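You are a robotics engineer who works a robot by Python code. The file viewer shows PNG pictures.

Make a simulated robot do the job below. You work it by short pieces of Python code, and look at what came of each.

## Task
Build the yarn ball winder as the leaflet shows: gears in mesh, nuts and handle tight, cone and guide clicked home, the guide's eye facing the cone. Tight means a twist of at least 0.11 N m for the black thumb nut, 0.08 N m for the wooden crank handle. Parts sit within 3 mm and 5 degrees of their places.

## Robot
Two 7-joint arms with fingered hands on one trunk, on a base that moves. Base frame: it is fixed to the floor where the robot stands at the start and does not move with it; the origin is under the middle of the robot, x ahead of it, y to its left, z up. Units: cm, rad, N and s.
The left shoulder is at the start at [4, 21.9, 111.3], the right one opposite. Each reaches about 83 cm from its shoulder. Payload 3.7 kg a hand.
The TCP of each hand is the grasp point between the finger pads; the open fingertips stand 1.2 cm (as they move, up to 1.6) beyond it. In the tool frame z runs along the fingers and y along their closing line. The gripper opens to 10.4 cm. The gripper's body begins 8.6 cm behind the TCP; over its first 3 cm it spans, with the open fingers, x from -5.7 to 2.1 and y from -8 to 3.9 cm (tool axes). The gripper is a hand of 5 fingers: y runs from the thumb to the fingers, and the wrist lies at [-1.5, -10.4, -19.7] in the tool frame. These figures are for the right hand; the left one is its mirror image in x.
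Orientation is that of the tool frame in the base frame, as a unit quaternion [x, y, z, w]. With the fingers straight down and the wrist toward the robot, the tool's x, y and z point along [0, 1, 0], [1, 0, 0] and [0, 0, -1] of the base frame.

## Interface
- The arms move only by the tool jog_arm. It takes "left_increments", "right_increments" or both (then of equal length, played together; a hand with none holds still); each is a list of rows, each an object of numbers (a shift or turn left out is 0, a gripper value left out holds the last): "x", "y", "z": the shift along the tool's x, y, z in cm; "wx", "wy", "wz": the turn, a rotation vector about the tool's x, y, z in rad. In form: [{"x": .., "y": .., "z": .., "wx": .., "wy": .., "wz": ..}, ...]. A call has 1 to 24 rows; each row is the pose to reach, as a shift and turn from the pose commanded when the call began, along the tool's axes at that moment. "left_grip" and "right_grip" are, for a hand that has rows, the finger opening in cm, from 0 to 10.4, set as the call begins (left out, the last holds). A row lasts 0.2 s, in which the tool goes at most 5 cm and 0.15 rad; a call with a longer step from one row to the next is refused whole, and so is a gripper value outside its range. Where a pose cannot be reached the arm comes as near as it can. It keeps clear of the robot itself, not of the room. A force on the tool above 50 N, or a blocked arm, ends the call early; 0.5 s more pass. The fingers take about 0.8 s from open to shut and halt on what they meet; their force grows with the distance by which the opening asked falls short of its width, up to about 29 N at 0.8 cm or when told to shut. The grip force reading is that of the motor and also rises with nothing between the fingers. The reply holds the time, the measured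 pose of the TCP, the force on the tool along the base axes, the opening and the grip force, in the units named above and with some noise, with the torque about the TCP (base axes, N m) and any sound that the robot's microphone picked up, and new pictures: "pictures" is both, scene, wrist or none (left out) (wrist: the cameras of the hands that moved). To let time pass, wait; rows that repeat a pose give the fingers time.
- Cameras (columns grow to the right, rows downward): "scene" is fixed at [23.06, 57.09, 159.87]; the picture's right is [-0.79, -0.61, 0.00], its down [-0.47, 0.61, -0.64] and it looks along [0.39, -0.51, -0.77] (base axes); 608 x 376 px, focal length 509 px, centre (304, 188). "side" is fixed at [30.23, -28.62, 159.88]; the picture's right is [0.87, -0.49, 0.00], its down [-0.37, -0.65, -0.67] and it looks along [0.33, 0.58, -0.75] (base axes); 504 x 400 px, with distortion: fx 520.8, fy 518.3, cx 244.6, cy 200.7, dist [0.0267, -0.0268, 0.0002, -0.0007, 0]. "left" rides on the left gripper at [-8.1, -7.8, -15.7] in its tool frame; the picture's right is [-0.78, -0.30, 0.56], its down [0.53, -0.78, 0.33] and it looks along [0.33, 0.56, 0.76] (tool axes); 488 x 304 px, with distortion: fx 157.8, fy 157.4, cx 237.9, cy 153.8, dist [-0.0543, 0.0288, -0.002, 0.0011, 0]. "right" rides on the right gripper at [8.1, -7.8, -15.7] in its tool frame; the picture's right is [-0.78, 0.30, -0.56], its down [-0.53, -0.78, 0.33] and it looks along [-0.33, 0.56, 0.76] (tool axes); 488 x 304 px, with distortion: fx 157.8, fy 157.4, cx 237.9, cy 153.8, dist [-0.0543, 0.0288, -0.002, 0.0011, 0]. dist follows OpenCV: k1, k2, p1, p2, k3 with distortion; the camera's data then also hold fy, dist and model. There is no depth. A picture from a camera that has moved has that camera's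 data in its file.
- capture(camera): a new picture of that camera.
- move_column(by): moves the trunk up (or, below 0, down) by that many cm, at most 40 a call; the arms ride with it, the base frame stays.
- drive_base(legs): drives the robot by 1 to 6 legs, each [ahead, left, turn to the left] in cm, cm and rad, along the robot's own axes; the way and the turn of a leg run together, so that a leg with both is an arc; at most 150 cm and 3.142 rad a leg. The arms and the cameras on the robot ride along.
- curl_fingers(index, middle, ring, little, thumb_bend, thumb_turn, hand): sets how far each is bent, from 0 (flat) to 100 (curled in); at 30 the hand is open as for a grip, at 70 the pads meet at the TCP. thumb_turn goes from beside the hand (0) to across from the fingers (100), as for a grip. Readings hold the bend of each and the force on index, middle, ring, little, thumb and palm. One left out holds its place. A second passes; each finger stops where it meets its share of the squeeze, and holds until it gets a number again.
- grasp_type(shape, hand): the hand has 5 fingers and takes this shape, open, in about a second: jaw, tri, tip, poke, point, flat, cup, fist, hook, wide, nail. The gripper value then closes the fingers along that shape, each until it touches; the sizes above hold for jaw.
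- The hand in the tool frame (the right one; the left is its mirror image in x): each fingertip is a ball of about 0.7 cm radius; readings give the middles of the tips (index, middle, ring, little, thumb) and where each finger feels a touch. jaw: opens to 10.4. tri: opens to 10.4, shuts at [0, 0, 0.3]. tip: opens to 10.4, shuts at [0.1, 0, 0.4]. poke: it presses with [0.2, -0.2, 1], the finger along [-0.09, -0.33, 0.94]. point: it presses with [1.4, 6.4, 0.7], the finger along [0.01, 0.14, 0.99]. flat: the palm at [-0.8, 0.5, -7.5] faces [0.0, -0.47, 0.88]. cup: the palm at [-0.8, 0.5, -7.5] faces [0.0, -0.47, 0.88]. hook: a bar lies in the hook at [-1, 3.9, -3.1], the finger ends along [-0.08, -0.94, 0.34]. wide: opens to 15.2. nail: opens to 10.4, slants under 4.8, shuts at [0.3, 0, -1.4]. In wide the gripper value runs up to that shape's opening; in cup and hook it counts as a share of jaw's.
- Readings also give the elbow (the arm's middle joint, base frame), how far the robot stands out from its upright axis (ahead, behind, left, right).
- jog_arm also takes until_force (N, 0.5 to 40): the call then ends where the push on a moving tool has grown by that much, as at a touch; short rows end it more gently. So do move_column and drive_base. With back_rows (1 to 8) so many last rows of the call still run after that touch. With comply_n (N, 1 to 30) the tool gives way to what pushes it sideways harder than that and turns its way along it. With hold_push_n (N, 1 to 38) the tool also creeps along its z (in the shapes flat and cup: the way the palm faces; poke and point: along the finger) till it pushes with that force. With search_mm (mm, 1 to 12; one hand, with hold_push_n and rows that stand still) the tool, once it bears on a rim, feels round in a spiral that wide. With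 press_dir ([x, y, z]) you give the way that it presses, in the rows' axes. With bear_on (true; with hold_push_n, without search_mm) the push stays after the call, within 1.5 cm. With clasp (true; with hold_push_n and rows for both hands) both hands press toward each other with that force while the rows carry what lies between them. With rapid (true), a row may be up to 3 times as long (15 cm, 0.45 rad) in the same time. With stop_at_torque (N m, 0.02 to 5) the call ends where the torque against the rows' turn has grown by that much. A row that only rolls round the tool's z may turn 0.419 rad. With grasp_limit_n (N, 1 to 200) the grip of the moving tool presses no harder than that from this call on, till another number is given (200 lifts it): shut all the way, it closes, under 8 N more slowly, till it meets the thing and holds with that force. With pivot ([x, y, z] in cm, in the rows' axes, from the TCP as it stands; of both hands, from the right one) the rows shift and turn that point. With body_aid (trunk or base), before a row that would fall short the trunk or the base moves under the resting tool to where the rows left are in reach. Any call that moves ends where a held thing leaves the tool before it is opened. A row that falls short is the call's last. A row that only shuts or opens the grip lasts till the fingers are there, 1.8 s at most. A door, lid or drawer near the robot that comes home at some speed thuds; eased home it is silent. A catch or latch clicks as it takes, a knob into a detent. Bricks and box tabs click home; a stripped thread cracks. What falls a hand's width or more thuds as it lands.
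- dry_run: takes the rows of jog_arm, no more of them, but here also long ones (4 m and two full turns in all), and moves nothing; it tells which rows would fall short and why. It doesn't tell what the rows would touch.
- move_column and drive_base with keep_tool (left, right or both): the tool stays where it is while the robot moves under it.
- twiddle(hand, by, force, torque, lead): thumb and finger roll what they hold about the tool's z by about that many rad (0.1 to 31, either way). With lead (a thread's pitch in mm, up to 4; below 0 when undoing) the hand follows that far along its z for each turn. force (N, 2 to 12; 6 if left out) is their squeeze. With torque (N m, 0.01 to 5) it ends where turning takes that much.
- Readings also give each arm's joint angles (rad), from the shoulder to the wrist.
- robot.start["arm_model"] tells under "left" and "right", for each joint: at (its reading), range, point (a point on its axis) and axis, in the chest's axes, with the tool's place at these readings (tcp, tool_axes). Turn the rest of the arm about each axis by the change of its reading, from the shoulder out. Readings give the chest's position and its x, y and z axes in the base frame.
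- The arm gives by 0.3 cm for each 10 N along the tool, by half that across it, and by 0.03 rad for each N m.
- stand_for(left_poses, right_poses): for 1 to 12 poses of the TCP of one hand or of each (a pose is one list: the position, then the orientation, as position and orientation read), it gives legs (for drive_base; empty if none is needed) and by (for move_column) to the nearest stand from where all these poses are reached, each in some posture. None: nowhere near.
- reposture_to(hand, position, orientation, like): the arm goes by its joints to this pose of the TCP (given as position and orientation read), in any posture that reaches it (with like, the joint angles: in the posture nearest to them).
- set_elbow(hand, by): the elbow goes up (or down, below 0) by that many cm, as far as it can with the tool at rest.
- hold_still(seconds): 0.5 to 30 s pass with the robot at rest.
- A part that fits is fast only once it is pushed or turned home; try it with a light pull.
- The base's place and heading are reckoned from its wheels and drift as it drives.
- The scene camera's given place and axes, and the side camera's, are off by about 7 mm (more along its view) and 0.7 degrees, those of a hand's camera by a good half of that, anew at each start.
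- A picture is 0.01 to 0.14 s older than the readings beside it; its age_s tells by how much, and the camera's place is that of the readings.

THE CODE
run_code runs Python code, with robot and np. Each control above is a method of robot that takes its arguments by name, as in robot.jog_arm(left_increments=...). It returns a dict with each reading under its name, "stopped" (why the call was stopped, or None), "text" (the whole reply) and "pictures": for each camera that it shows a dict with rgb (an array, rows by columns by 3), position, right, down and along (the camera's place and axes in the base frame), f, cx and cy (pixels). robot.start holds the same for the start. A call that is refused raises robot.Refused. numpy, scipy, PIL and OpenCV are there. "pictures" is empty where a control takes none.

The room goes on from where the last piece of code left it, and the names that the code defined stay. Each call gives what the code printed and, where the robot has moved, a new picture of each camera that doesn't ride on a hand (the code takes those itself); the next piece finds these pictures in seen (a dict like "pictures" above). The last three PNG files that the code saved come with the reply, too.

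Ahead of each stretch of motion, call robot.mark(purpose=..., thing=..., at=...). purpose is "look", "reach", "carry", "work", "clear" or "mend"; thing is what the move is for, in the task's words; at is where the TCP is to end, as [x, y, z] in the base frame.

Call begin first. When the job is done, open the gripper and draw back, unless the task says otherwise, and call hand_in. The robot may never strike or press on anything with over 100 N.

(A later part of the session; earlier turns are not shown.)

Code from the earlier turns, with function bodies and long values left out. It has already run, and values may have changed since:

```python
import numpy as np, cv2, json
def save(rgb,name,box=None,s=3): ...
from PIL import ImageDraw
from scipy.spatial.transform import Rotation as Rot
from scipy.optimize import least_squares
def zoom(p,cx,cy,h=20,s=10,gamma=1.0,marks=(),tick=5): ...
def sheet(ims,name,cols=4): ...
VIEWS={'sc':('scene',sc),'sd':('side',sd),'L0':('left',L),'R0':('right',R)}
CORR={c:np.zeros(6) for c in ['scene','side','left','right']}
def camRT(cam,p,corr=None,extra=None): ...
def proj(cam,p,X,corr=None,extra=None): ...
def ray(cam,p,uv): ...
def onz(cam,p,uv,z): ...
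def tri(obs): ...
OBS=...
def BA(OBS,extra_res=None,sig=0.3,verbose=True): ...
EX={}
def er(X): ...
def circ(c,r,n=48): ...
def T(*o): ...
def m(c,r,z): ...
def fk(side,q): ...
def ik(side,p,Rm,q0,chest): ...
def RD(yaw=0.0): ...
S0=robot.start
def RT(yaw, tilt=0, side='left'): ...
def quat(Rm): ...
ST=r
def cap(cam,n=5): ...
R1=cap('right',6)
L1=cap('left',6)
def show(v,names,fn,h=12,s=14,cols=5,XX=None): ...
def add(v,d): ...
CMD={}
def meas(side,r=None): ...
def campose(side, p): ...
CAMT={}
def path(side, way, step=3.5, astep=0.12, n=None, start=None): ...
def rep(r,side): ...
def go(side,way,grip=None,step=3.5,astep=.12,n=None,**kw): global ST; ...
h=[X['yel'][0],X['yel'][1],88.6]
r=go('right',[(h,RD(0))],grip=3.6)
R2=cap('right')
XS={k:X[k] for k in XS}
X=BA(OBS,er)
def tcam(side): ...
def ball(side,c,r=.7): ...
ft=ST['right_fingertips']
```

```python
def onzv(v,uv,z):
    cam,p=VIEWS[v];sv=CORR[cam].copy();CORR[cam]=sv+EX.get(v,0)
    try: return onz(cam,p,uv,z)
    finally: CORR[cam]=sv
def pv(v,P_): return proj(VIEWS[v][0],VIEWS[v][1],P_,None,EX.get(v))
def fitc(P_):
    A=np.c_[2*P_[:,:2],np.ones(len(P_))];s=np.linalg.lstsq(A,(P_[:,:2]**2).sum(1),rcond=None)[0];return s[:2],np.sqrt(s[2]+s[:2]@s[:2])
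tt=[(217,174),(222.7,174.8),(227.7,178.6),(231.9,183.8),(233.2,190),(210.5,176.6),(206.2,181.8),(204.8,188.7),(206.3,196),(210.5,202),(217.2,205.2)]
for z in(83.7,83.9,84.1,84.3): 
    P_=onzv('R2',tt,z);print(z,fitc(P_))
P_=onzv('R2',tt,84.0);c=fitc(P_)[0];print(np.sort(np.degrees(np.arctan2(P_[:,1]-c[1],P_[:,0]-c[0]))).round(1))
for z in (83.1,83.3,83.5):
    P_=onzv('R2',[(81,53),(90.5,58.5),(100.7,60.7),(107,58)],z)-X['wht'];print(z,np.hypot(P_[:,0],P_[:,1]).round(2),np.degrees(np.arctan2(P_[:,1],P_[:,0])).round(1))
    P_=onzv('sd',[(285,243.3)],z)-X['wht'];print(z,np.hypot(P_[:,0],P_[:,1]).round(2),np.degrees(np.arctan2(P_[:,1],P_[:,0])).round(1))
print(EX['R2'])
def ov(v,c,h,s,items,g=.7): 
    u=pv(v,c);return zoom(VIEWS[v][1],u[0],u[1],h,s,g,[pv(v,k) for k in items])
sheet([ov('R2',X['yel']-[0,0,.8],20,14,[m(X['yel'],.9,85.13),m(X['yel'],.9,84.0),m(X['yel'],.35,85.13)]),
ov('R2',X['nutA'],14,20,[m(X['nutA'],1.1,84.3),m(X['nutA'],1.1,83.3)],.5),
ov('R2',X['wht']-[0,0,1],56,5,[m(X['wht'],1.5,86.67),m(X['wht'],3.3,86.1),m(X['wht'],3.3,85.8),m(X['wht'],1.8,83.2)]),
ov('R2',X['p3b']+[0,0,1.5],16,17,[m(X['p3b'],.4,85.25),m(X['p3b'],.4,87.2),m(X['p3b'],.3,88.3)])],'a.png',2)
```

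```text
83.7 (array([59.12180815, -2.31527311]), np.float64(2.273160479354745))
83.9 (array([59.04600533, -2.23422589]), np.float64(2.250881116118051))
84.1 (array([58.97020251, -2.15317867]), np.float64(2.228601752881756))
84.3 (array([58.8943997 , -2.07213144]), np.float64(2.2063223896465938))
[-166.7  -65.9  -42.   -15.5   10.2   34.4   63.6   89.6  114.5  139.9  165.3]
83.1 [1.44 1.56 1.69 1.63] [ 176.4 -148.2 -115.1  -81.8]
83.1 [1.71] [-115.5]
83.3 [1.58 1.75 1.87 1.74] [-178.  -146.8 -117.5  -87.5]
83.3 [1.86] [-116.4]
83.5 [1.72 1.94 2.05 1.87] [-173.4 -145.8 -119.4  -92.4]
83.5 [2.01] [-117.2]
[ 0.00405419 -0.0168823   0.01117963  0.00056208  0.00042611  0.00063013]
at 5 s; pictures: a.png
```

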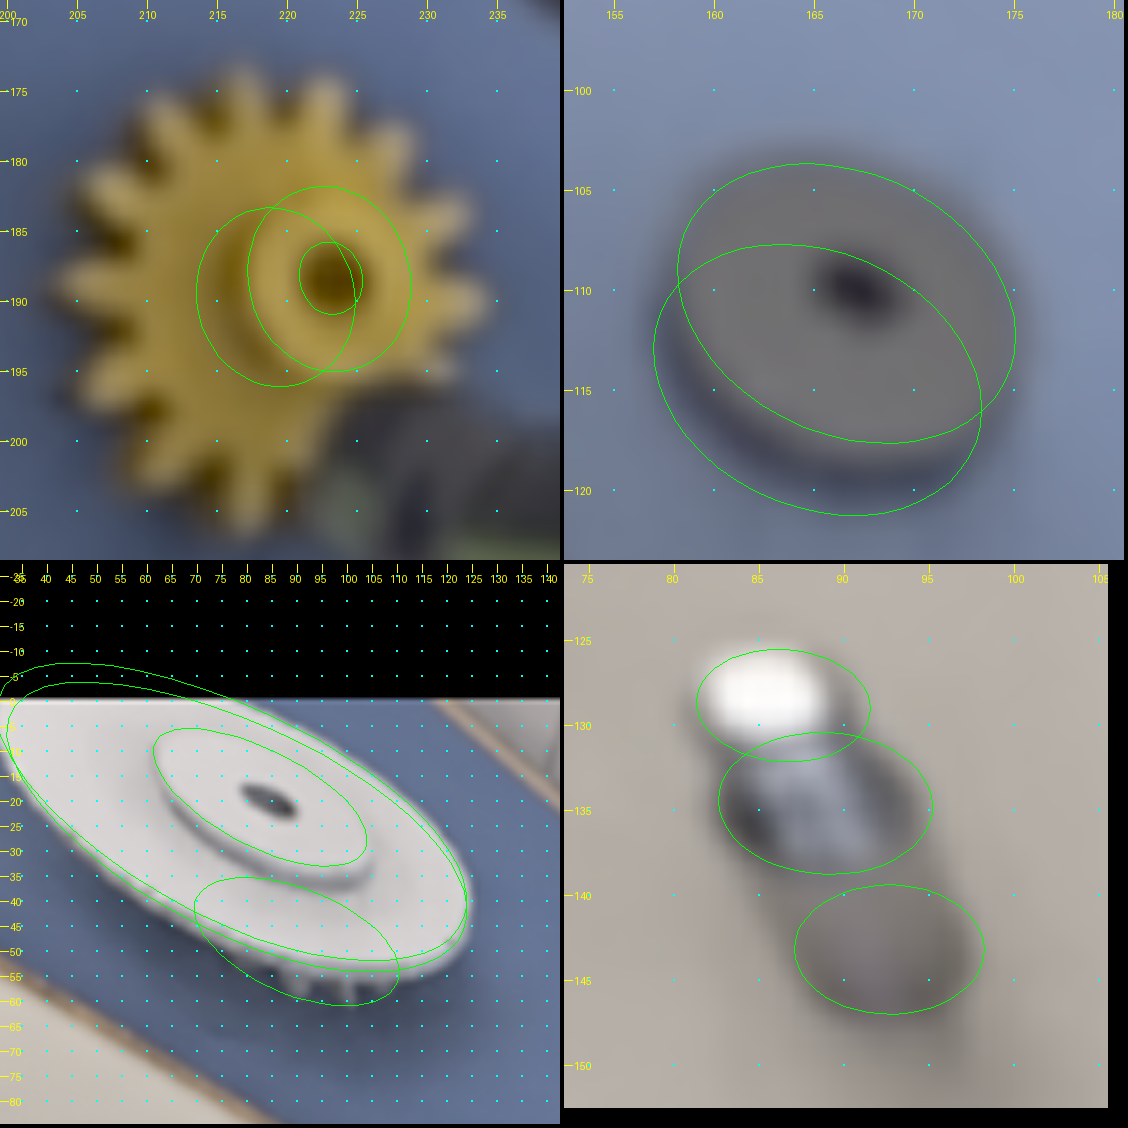

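```python
def rows_to(side,pts,Rm=None):
    p0,R0_=CMD[side];rows=[]
    for k,p in enumerate(pts):
        Rk=R0_ if Rm is None else (Rm[k] if isinstance(Rm,list) else Rm)
        t=R0_.T@(np.array(p,float)-p0);w=Rot.from_matrix(R0_.T@Rk).as_rotvec()
        rows.append(dict(zip(['x','y','z','wx','wy','wz'],[round(float(a),4) for a in np.r_[t,w]])))
    return rows,(np.array(pts[-1],float),Rk)
def jog(side,pts,Rm=None,grip=None,**kw):
    global ST
    rows,end=rows_to(side,pts,Rm);a={side+'_increments':rows}
    if grip is not None: a[side+'_grip']=grip
    r=robot.jog_arm(**a,**kw);ST=r;CMD[side]=end
    if r['stopped'] or any(k in kw for k in('hold_push_n','comply_n','search_mm')): CMD[side]=meas(side)
    rep(r,side);return r
def down(side,xy,zslow,zend,fast=.5,slow=.12):
    p0=CMD[side][0];n1=max(1,int(np.ceil((p0[2]-zslow)/fast)));n2=min(24-n1,int(np.ceil((zslow-zend)/slow)))
    pts=[]
    for i in range(1,n1+1):
        a=min(1,1.5*i/n1);pts.append([p0[0]+(xy[0]-p0[0])*a,p0[1]+(xy[1]-p0[1])*a,p0[2]+(zslow-p0[2])*i/n1])
    return pts+[[xy[0],xy[1],zslow+(zend-zslow)*i/n2] for i in range(1,n2+1)]
# measured TCP is about (-0.02,+0.12) from the commanded one
xy=[X['yel'][0]+.04,X['yel'][1]-.08]
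robot.mark(purpose='reach',thing='yellow gear',at=xy+[85.25])
r=jog('right',down('right',xy,85.7,84.8),grip=2.7,until_force=2.0)
print(r['text'])
R3=cap('right',3)
ft=ST['right_fingertips']
zoom(R3,235,185,32,14,.6,[ball('right',ft[0]),ball('right',ft[4])]).save('a.png')
```

```text
t=8.2 stop=None right pos [58.86, -2.14, 84.74] F [-0.5, -0.1, 1.5] M [0.01, 0.0, 0.02] w 2.48 gf 0.1 ff [1.2, 0.0, 0.0, 0.0, 1.0, 0.0]
  > ["right joints allow a turn about the tool's z of: [4.887, -1.047]", 'right_touch: [[-0.1, 1.98, 1.12], -, -, -, [-0.04, -2.09, 1.05]]']
time_s: 8.2
left_position: [47.29, 27.59, 110.67]
left_orientation: [0.709, 0.706, -0.002, 0.001]
left_contact_force: [-0.3, -0.4, 0.3]
left_moment: [0.01, 0.04, -0.04]
left_grip_width: 10.38
left_gripper_force: 0.1
left_shape: jaw
left_bend: [30.0, 30.0, 30.0, 30.0, 30.0, 97.0]
left_finger forces: [0.0, 0.0, 0.0, 0.0, 0.1, 0.1]
left_fingertips: [[-0.61, 5.88, 0.27], [1.09, 5.86, 0.44], [2.74, 5.96, 0.03], [4.27, 5.73, -1.88], [-0.07, -5.83, 0.17]]
left_joint angles: [0.211, 1.972, 0.473, 2.353, 1.838, -1.321, 0.929]
left_elbow: [17.85, 50.62, 124.48]
right_position: [58.86, -2.14, 84.74]
right_orientation: [0.705, 0.709, 0.0, 0.001]
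right_contact_force: [-0.5, -0.1, 1.5]
right_moment: [0.01, 0.0, 0.02]
right_grip_width: 2.48
right_gripper_force: 0.1
right_shape: tip
right_bend: [59.0, 93.0, 95.0, 96.0, 60.0, 100.0]
right_finger forces: [1.2, 0.0, 0.0, 0.0, 1.0, 0.0]
right_fingertips: [[0.03, 1.95, 0.33], [-0.89, -0.35, -4.68], [-2.57, -0.71, -5.45], [-3.76, -0.79, -6.15], [0.03, -2.04, 0.3]]
right_touch: [[-0.1, 1.98, 1.12], -, -, -, [-0.04, -2.09, 1.05]]
right_joint angles: [1.504, 0.408, -1.733, 2.037, -2.358, 1.497, -1.435]
right_elbow: [48.3, -33.01, 108.97]
right joints allow a turn about the tool's z of: [4.887, -1.047]
trunk travel left (down, up): [-35.0, 12.1]
robot x, y, heading: [15.05, -0.03, -0.005]
stands out: [48.7, 37.4, 58.6, 38.7]
chest position: [14.82, 0.09, 111.25]
chest axes: [[1.0, -0.0047, -0.0008], [0.0047, 1.0, -0.0013], [0.0008, 0.0013, 1.0]]
at 8 s; pictures: scene, side, a.png
```

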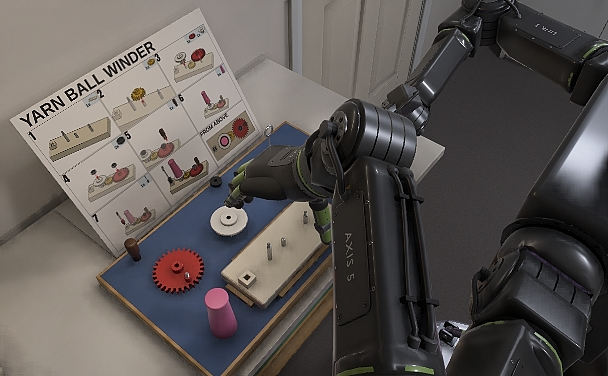

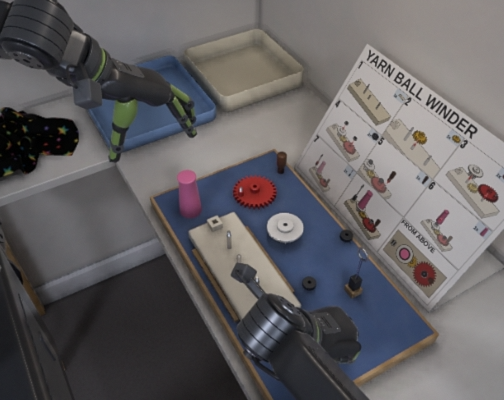

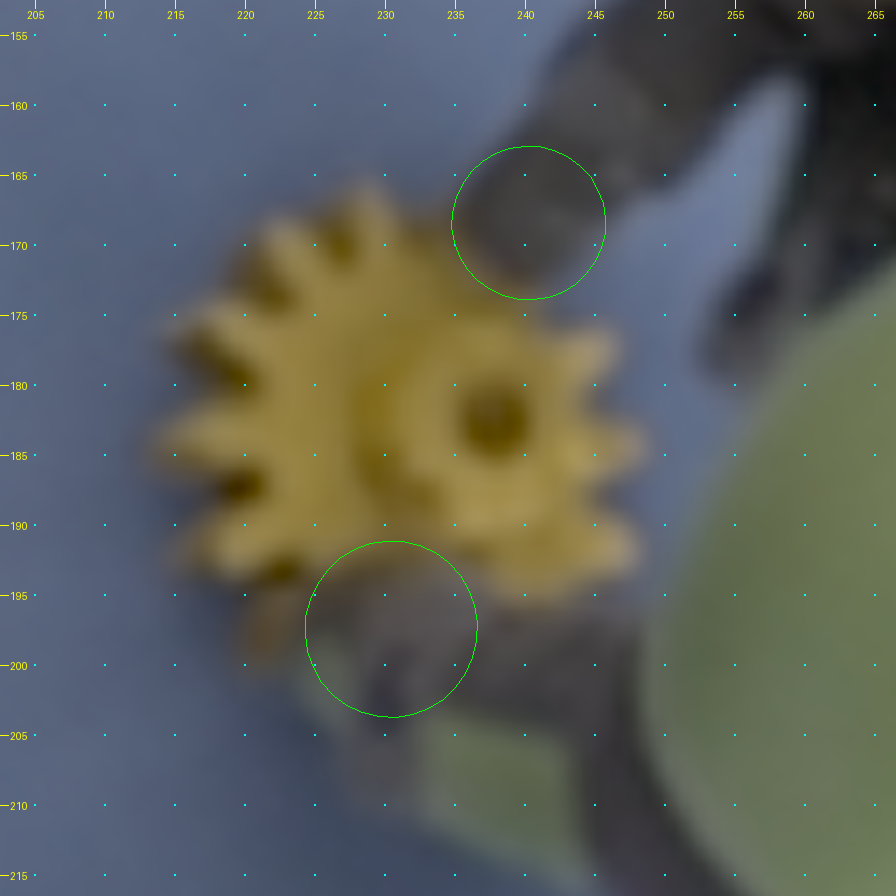

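```python
VIEWS['R3']=('right',R3)
show('R3',['nutA','nutB','p3b','matFR'],'a.png',h=20,s=10,cols=4)
print(campose('right',R3)[0])
TIPOBS=[('right',[0.07,2.39,0.39],(240.9,165.2)),('right',[-0.02,5.81,0.27],(248.3,145.4))]
def BA(OBS,extra_res=None,sig=0.3,verbose=1):
    cams=list(CORR);names=list(OBS);hv=[v for v in VIEWS if VIEWS[v][0] in('left','right') and any(v in OBS[n] for n in names)]
    X0=[X[n] if n in X else tri([(VIEWS[v][0],VIEWS[v][1],uv) for v,uv in OBS[n].items()]) for n in names]
    x0=np.r_[np.concatenate([CORR[c] for c in cams]),np.concatenate([EX.get(v,np.zeros(6)) for v in hv]),np.concatenate(X0)]
    TC={s:tcam(s) for s in('left','right')}
    def unpack(x):
        co={c:x[6*i:6*i+6] for i,c in enumerate(cams)};k=6*len(cams)
        ex={v:x[k+6*i:k+6*i+6] for i,v in enumerate(hv)};k+=6*len(hv)
        return co,ex,{n:x[k+3*i:k+3*i+3] for i,n in enumerate(names)}
    NS={v:[n for n in names if v in OBS[n]] for v in VIEWS};UV={v:np.array([OBS[n][v] for n in NS[v]]) for v in VIEWS}
    def f(x):
        co,ex,X=unpack(x);r=[]
        for v,(c,p) in VIEWS.items():
            if NS[v]: r.append(((proj(c,p,[X[n] for n in NS[v]],co[c],ex.get(v))-UV[v])/sig).ravel())
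        for c in cams:
            s=1 if c in('scene','side') else .6
            r.append(co[c]/(s*np.array([.45,.45,.9,.008,.008,.008])))
        for v in hv: r.append(ex[v]/(np.array([.08,.08,.08,.002,.002,.002])*(2.5 if v in('L0','R0') else 1)))
        for s,c,uv in TIPOBS: r.append((proj(s,TC[s],c,co[s])-uv)/.4)
        if extra_res: r.append(np.array(extra_res(X)))
        return np.concatenate(r)
    s=least_squares(f,x0,loss='soft_l1',f_scale=2,x_scale='jac')
    co,ex,XX=unpack(s.x)
    cov=np.linalg.inv(s.jac.T@s.jac);_,_,SD=unpack(np.sqrt(np.diag(cov)))
    for c in cams: CORR[c]=co[c].copy()
    EX.update(ex);X.update(XX)
    if verbose:
        print('cost',s.cost)
        for c in cams: print(c,np.round(co[c],4))
        for n in names:
            e={v:np.round(pv(v,X[n])-OBS[n][v],1).tolist() for v in OBS[n]}
            print(n,np.round(X[n],2),np.round(SD[n],2),{v:a for v,a in e.items() if max(map(abs,a))>=.45})
        print({v:ex[v][:3].round(2).tolist() for v in hv})
def er(X): return [(X['nutA'][2]-X['nutB'][2])/.03,(X['matFR'][2]-X['matFL'][2])/.05,(X['p1b'][2]-X['p2b'][2])/.05,(X['p1b'][2]-X['p3b'][2])/.05,(X['yel'][2]-1.03-83.68)/.12]
add('R3',{'yel':(237.8,182.3)})
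BA(OBS,er)
```

```text
[58.95067272 -2.06165312 84.8103879 ]
cost 19.111179541274005
scene [ 0.4403 -0.364  -0.7793  0.0048  0.0021 -0.005 ]
side [ 0.456  -0.4237 -0.1291  0.0089  0.0028  0.0055]
left [ 0.0159  0.0817  0.3629 -0.0033  0.0021  0.0006]
right [-0.0633  0.1857  0.4816 -0.0024 -0.0006  0.0044]
yel [59.03 -2.28 84.76] [0.11 0.09 0.11] {}
nutA [65.19  9.45 84.13] [0.13 0.1  0.14] {}
nutB [77.21 14.7  84.14] [0.17 0.12 0.14] {}
wht [67.48 20.96 86.34] [0.15 0.13 0.14] {}
red [68.3  33.34 84.93] [0.17 0.17 0.16] {}
sock [56.63 28.17 86.16] [0.15 0.14 0.16] {}
cone [55.06 35.89 92.05] [0.16 0.17 0.16] {}
matFR [77.77 -8.03 82.69] [0.17 0.12 0.16] {}
matFL [78.56 42.44 82.68] [0.22 0.21 0.17] {}
leafTL [ 95.59  37.82 106.47] [0.25 0.22 0.18] {}
p1b [56.47 22.41 84.91] [0.14 0.13 0.14] {}
p2b [56.44 18.75 84.89] [0.14 0.12 0.15] {}
p3b [56.41 12.43 84.93] [0.13 0.1  0.15] {}
{'L0': [-0.03, 0.05, 0.01], 'R0': [-0.05, 0.1, -0.02], 'R1': [-0.03, 0.04, -0.03], 'L1': [0.01, -0.0, 0.01], 'R2': [-0.06, 0.01, 0.05], 'R3': [0.07, -0.05, 0.01]}
at 8 s; pictures: a.png
```

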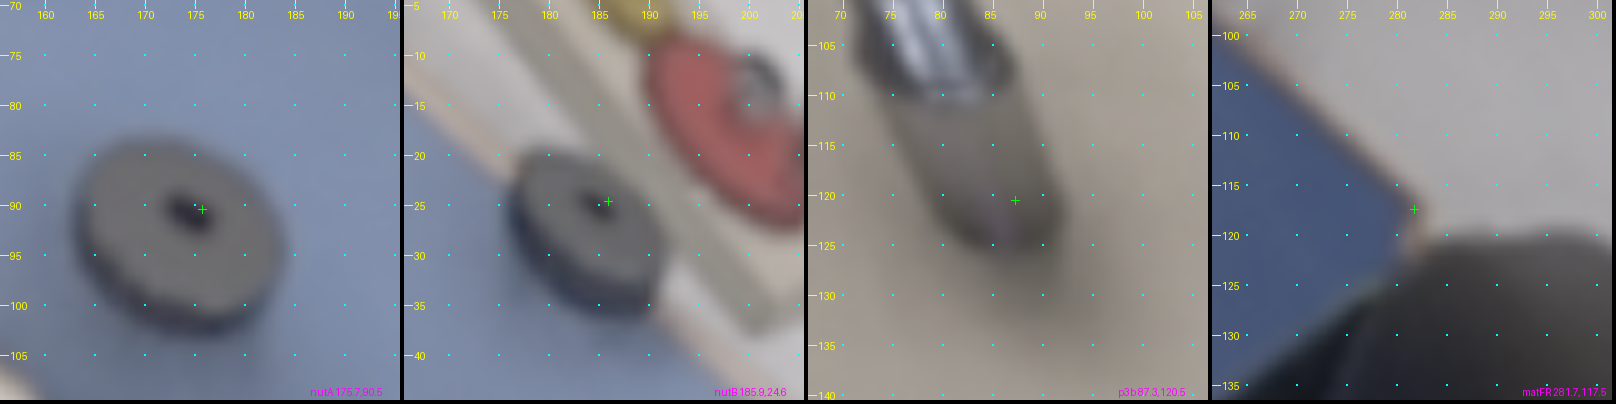

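```python
add('R3',{'nutA':(174.5,90.9),'nutB':(184.9,25.0),'p3b':(85.7,121.3),'matFR':(280.6,117.8)})
BA(OBS,er)
def truepose(v):
    side,p=VIEWS[v];Rc,t=camRT(side,p,None,EX.get(v));Rt,tt_=camRT(side,tcam(side))
    Rm=Rc@Rt.T;return t-Rm@tt_,Rm
def intool(side,uv,z):
    return onz(side,tcam(side),uv,z)
p,Rm=truepose('R3');print(p,Rot.from_matrix(RD(0).T@Rm).as_rotvec(),Rm.T@(X['yel']-p),CMD['right'][0])
print(intool('right',(237.8,182.3),0.05))
```

```text
cost 20.165068548172062
scene [ 0.4492 -0.3671 -0.76    0.0049  0.0019 -0.0049]
side [ 0.4283 -0.3993 -0.0975  0.0092  0.0032  0.0052]
left [ 0.0258  0.0685  0.3675 -0.0033  0.0019  0.0005]
right [-0.071   0.1825  0.4929 -0.0026 -0.0002  0.0042]
yel [59.03 -2.28 84.76] [0.11 0.09 0.11] {}
nutA [65.2   9.45 84.16] [0.13 0.1  0.14] {}
nutB [77.21 14.7  84.16] [0.16 0.12 0.14] {}
wht [67.49 20.95 86.34] [0.15 0.12 0.14] {}
red [68.31 33.34 84.93] [0.17 0.16 0.16] {}
sock [56.64 28.17 86.16] [0.15 0.14 0.15] {}
cone [55.07 35.88 92.05] [0.16 0.17 0.16] {}
matFR [77.78 -8.01 82.69] [0.17 0.12 0.16] {}
matFL [78.57 42.44 82.69] [0.22 0.2  0.16] {}
leafTL [ 95.59  37.82 106.48] [0.25 0.21 0.18] {}
p1b [56.49 22.4  84.91] [0.14 0.12 0.14] {}
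p2b [56.46 18.75 84.9 ] [0.14 0.12 0.15] {}
p3b [56.43 12.43 84.93] [0.12 0.1  0.14] {}
{'L0': [-0.02, 0.05, 0.01], 'R0': [-0.05, 0.1, -0.02], 'R1': [-0.03, 0.03, -0.04], 'L1': [0.01, -0.0, 0.01], 'R2': [-0.05, 0.0, 0.05], 'R3': [0.06, -0.04, 0.01]}
[59.01050014 -2.11250276 84.85855253] [-0.00028279 -0.00126013 -0.00627963] [-0.16257958  0.02284043  0.09811654] [58.98157197 -2.23798733 84.8       ]
[-0.13187746 -0.0512609   0.05      ]
at 8 s; pictures: none, as the robot has not moved
```

```python
p=CMD['right'][0]+[0,-.17,.06]
robot.mark(purpose='reach',thing='yellow gear',at=p.tolist())
r=jog('right',[p]*4,grip=0,grasp_limit_n=10)
print(r['right_fingertips'])
R4=cap('right',3);ft=ST['right_fingertips']
zoom(R4,235,185,32,14,.6,[ball('right',ft[0]),ball('right',ft[4])]).save('a.png')
rows,_=path('left',[((60,36,100),RD(0)),((67.5,34,95),RD(-.5))]);
print(robot.dry_run(left_increments=rows)['text'])
```

```text
t=9.4 stop=None right pos [58.92, -2.36, 84.95] F [-0.3, 0.2, 2.8] M [0.03, -0.05, 0.01] w 1.99 gf 5.5 ff [5.4, 0.0, 0.0, 0.1, 2.7, 0.0]
  > ["right joints allow a turn about the tool's z of: [4.887, -1.047]", 'right_touch: [[0.2, 1.24, 0.64], -, -, -, [0.05, -0.89, 0.21]]']
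[[0.21, 1.32, 0.27], [-0.83, -0.39, -5.5], [-2.54, -0.67, -6.16], [-3.61, -0.65, -6.78], [0.02, -1.48, 0.19]]
every row is in reach
left fingertips at the last pose, as now bent (base frame): [[72.3, 30.6, 94.8], [73.2, 32.0, 94.7], [74.1, 33.5, 95.1], [74.5, 34.9, 97.0], [62.3, 36.7, 94.9]]
at 9 s; pictures: scene, side, a.png
```

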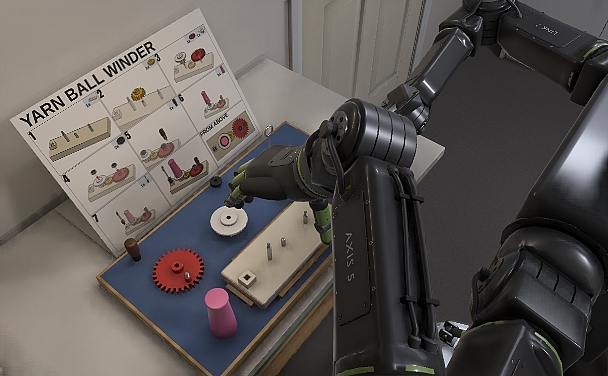

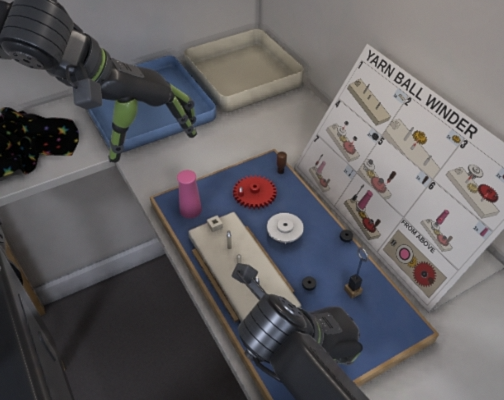

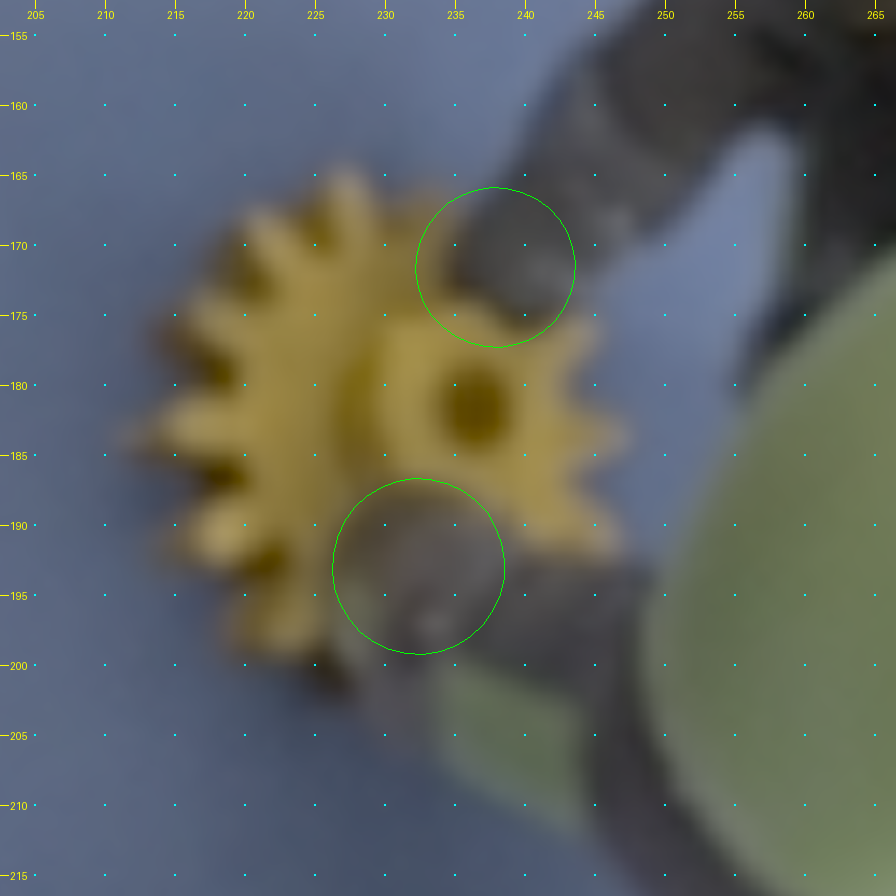

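```python
chest=np.array(ST['chest position'])
qs=np.array(ST['left_joint angles'])
tgt=np.array([67.5,34.5,98.]);Rt=RT(np.radians(-75))
qt,e=ik('left',tgt,Rt,np.array([1.3,.9,-1.1,1.3,1.8,-1.4,-1.0]),chest);print(qt.round(2),e)
for a in np.linspace(0,1,9):
    p,Rm,pts=fk('left',qs+(qt-qs)*a);print((p+chest).round(1),Rm[:,2].round(2),(pts[3]+chest).round(0),(pts[5]+chest).round(0))
CMD['left']=meas('left')
rows,_=path('left',[(tgt,Rt)])
print(robot.dry_run(left_increments=rows))
rows2,_=path('left',[(tgt,Rt),((68.3,33.3,85),Rt),((66,30,93),RT(-.8)),((56.4,12.4,93),RT(.15)),((56.4,12.4,87),RT(.15)),((56.4,12.4,95),RT(.15)),((77.2,14.7,90),RT(0)),((77.2,14.7,84),RT(0))],n=24)
print(robot.dry_run(left_increments=rows2)['text'])
```

```text
[ 1.4   0.96 -1.04  1.16  1.91 -1.6  -1.07] 7.05488738219204e-05
[ 47.1  27.5 110.9] [ 0. -0. -1.] [ 18.  51. 125.] [ 37.  29. 131.]
[ 49.   31.9 111.7] [-0.   -0.07 -1.  ] [ 17.  52. 121.] [ 39.  35. 131.]
[ 50.8  35.7 110.9] [-0.02 -0.12 -0.99] [ 18.  53. 117.] [ 41.  41. 130.]
[ 52.9  38.4 108.9] [-0.04 -0.16 -0.99] [ 20.  54. 113.] [ 44.  46. 128.]
[ 55.4  39.6 106.1] [-0.06 -0.18 -0.98] [ 23.  53. 110.] [ 48.  49. 125.]
[ 58.3  39.5 103.2] [-0.08 -0.18 -0.98] [ 26.  53. 108.] [ 52.  50. 122.]
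[ 61.4  38.2 100.7] [-0.08 -0.14 -0.99] [ 30.  51. 107.] [ 57.  50. 119.]
[64.5 36.4 98.8] [-0.05 -0.08 -1.  ] [ 34.  49. 108.] [ 62.  48. 118.]
[67.5 34.5 98. ] [ 0.  0. -1.] [ 38.  47. 109.] [ 66.  45. 118.]
{'stopped': None, 'text': 'every row is in reach\nleft fingertips at the last pose, as now bent (base frame): [[68.4, 28.6, 97.8], [70.1, 29.0, 97.7], [71.7, 29.3, 98.1], [73.1, 30.0, 100.0], [65.9, 40.1, 97.9]]', 'every row is in reach': '', 'left fingertips at the last pose, as now bent (base frame)': [[68.4, 28.6, 97.8], [70.1, 29.0, 97.7], [71.7, 29.3, 98.1], [73.1, 30.0, 100.0], [65.9, 40.1, 97.9]], 'pictures': {}}
left hand would fall short: row 21, 22, 23, 24 (row 21: joint 1, 2 at its end (1 is at the shoulder); short by 1.6 cm and 0.017 rad; another posture of the arm reaches the last pose; with body_aid the robot looks for a place from which the rows are in reach)
left fingertips at the last pose, as now bent (base frame): [[83.0, 14.0, 83.7], [83.1, 15.7, 83.6], [83.2, 17.4, 84.0], [82.9, 18.9, 85.9], [71.3, 14.6, 83.8]]
at 9 s; pictures: scene, side
```

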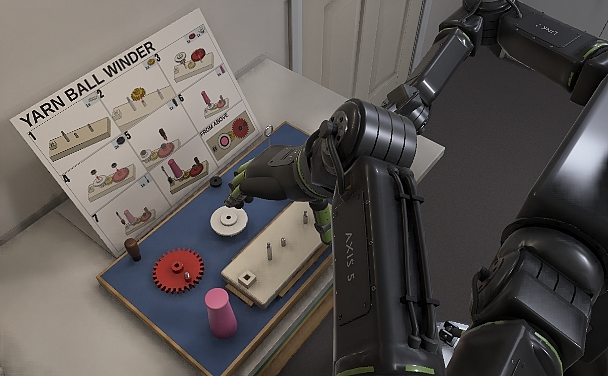

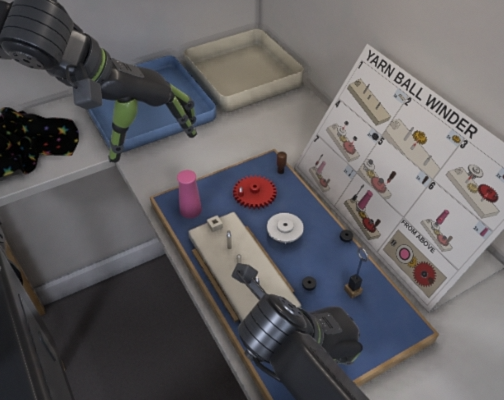

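```python
robot.mark(purpose='reach',thing='red gear',at=tgt.tolist())
r=robot.grasp_type(shape='tip',hand='left')
r=robot.reposture_to(hand='left',position=tgt.tolist(),orientation=quat(Rt),like=qt.tolist());ST=r;rep(r,'left');print(r['left_joint angles'])
CMD['left']=(tgt.copy(),Rt)
rep(r,'right')
p=CMD['right'][0]
h=[X['p2b'][0],X['p2b'][1]-.1,90.6]
robot.mark(purpose='carry',thing='yellow gear',at=h)
r=go('right',[(p+[0,0,3],None),([58.6,2,92],None),([56.6,16,92],None),(h,None)],step=3)
print(r['right_fingertips'])
R5=cap('right');VIEWS['R5']=('right',R5);L2=cap('left');VIEWS['L2']=('left',L2)
save(R5['rgb'],'a.png',None,3);save(L2['rgb'],'b.png',None,3)
zoom(R5,220,185,40,12,.7,[pv('R5',X['p2b']),pv('R5',X['p1b'])]).save('c.png')
```

```text
t=13.9 stop=None left pos [67.48, 34.61, 97.94] F [0.3, -0.8, -0.1] M [-0.04, 0.01, -0.01] w 9.88 gf 0.1 ff [0.0, 0.0, 0.0, 0.0, 0.0, 0.0]
[1.419, 0.976, -1.054, 1.18, 1.916, -1.597, -1.052]
t=13.9 stop=None right pos [58.93, -2.37, 84.98] F [0.4, -0.5, 3.7] M [0.02, -0.02, -0.02] w 1.55 gf 9.8 ff [11.0, 0.0, 0.1, 0.1, 8.9, 0.0]
  > ['right_touch: [[0.15, 0.95, 0.52], -, -, -, [0.07, -1.03, 0.29]]']
t=17.4 stop=None right pos [56.39, 18.61, 90.53] F [-0.2, -0.2, -1.2] M [-0.02, 0.0, -0.04] w 1.66 gf 4.5 ff [3.9, 0.0, 0.1, 0.0, 3.9, 0.1]
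  > ["right joints allow a turn about the tool's z of: [0.349, -1.222]", 'right_touch: [[0.08, 1.02, 0.36], -, -, -, [-0.02, -0.96, 0.3]]']
[[0.22, 1.36, 0.35], [-0.76, -0.35, -5.59], [-2.56, -0.57, -6.4], [-3.64, -0.62, -6.89], [0.16, -1.53, 0.27]]
at 17 s; pictures: scene, side, a.png, b.png, c.png
```

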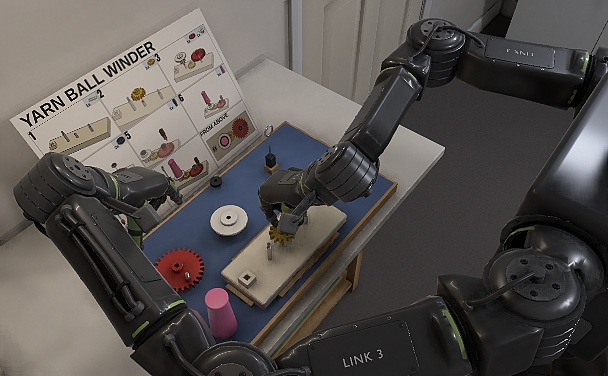

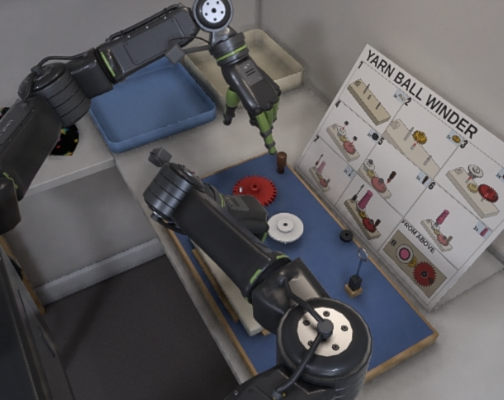

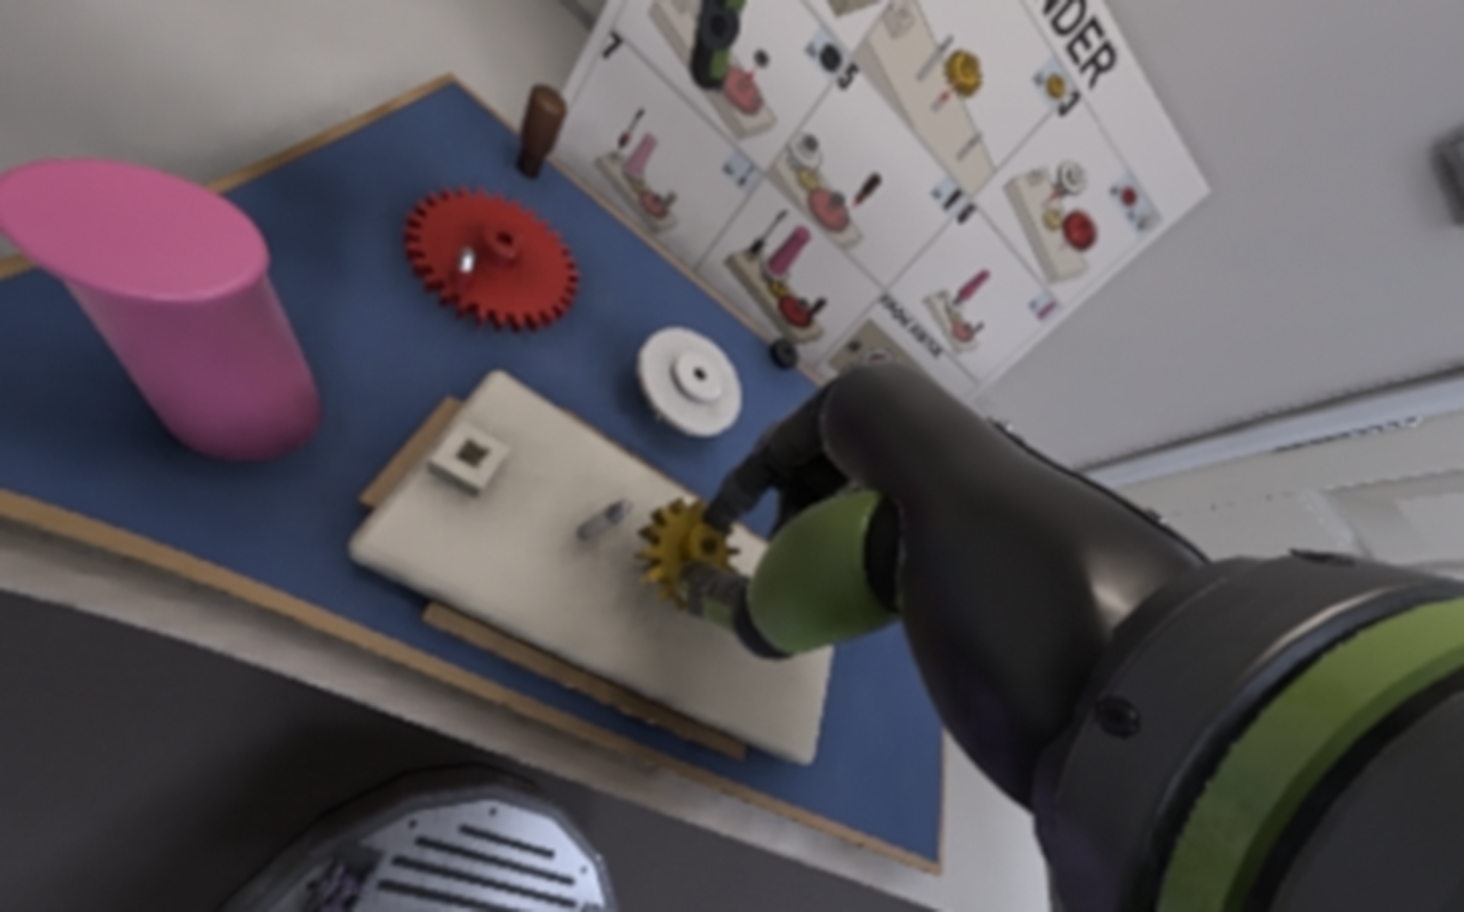

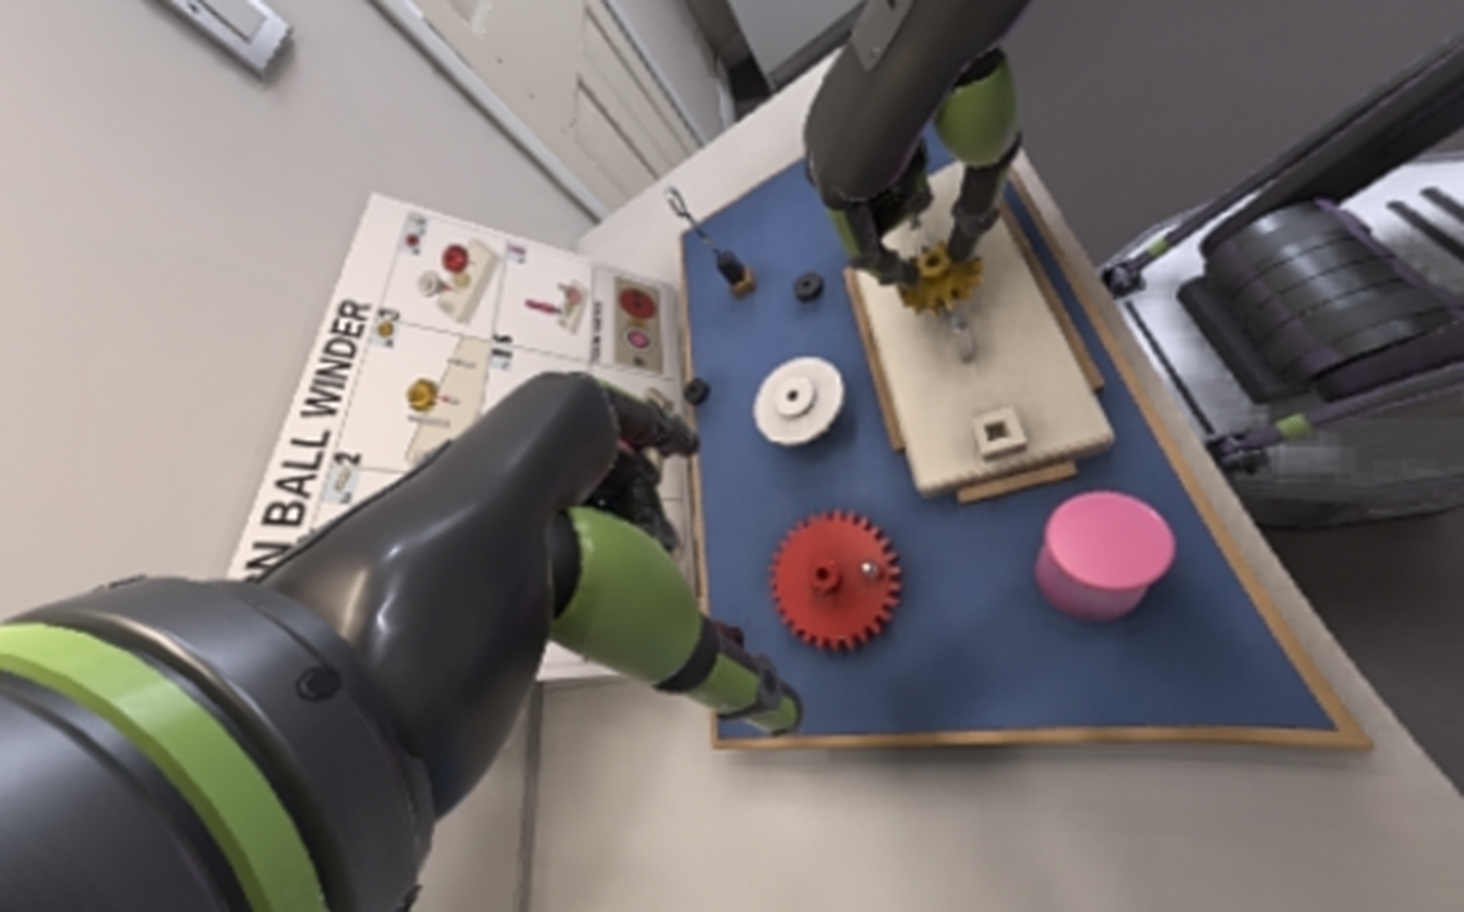

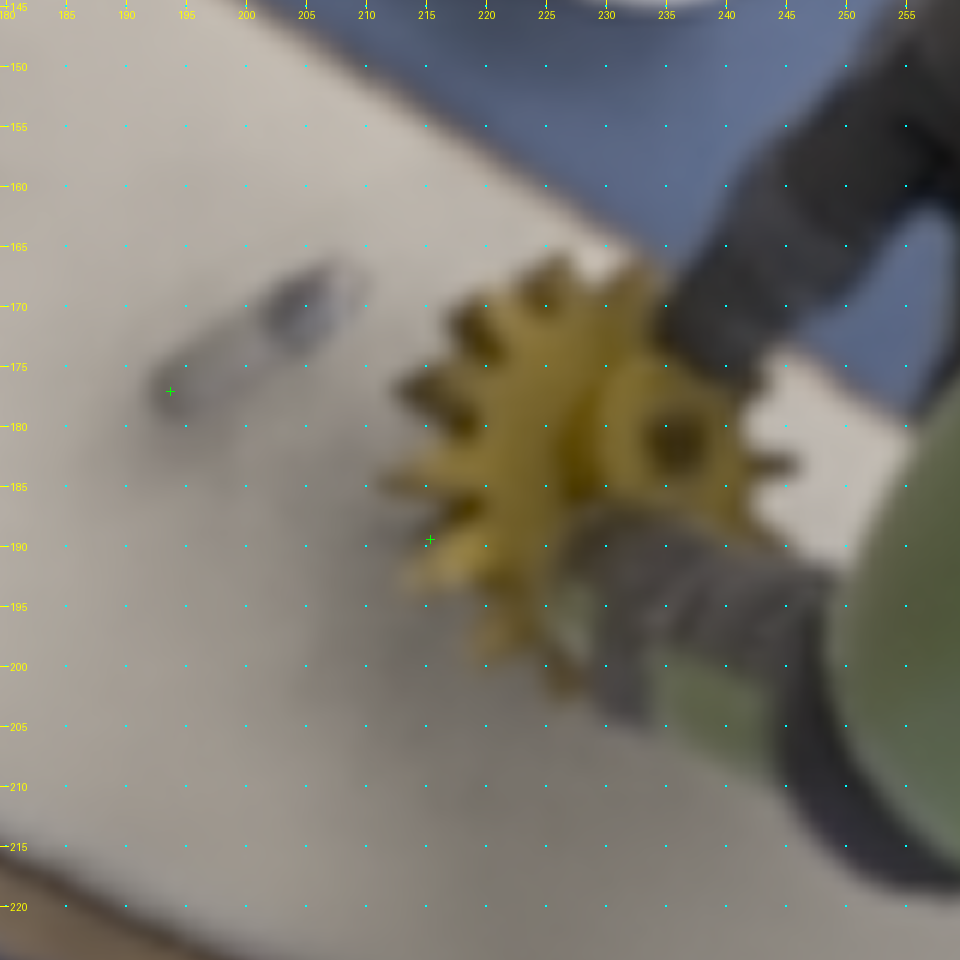

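```python
X['yh']=np.array([56.45,18.7,90.45])
show('R5',['wht','red','sock','nutB','p1b','matFL','yh'],'a.png',h=12,s=14,cols=4)
show('L2',['wht','red','sock','nutA','nutB','p1b','matFR','matFL','yh','cone'],'b.png',h=12,s=14,cols=5)
zoom(L2,277,193,26,18,.7).save('c.png')
```

```text
at 17 s; pictures: a.png, b.png, c.png
```

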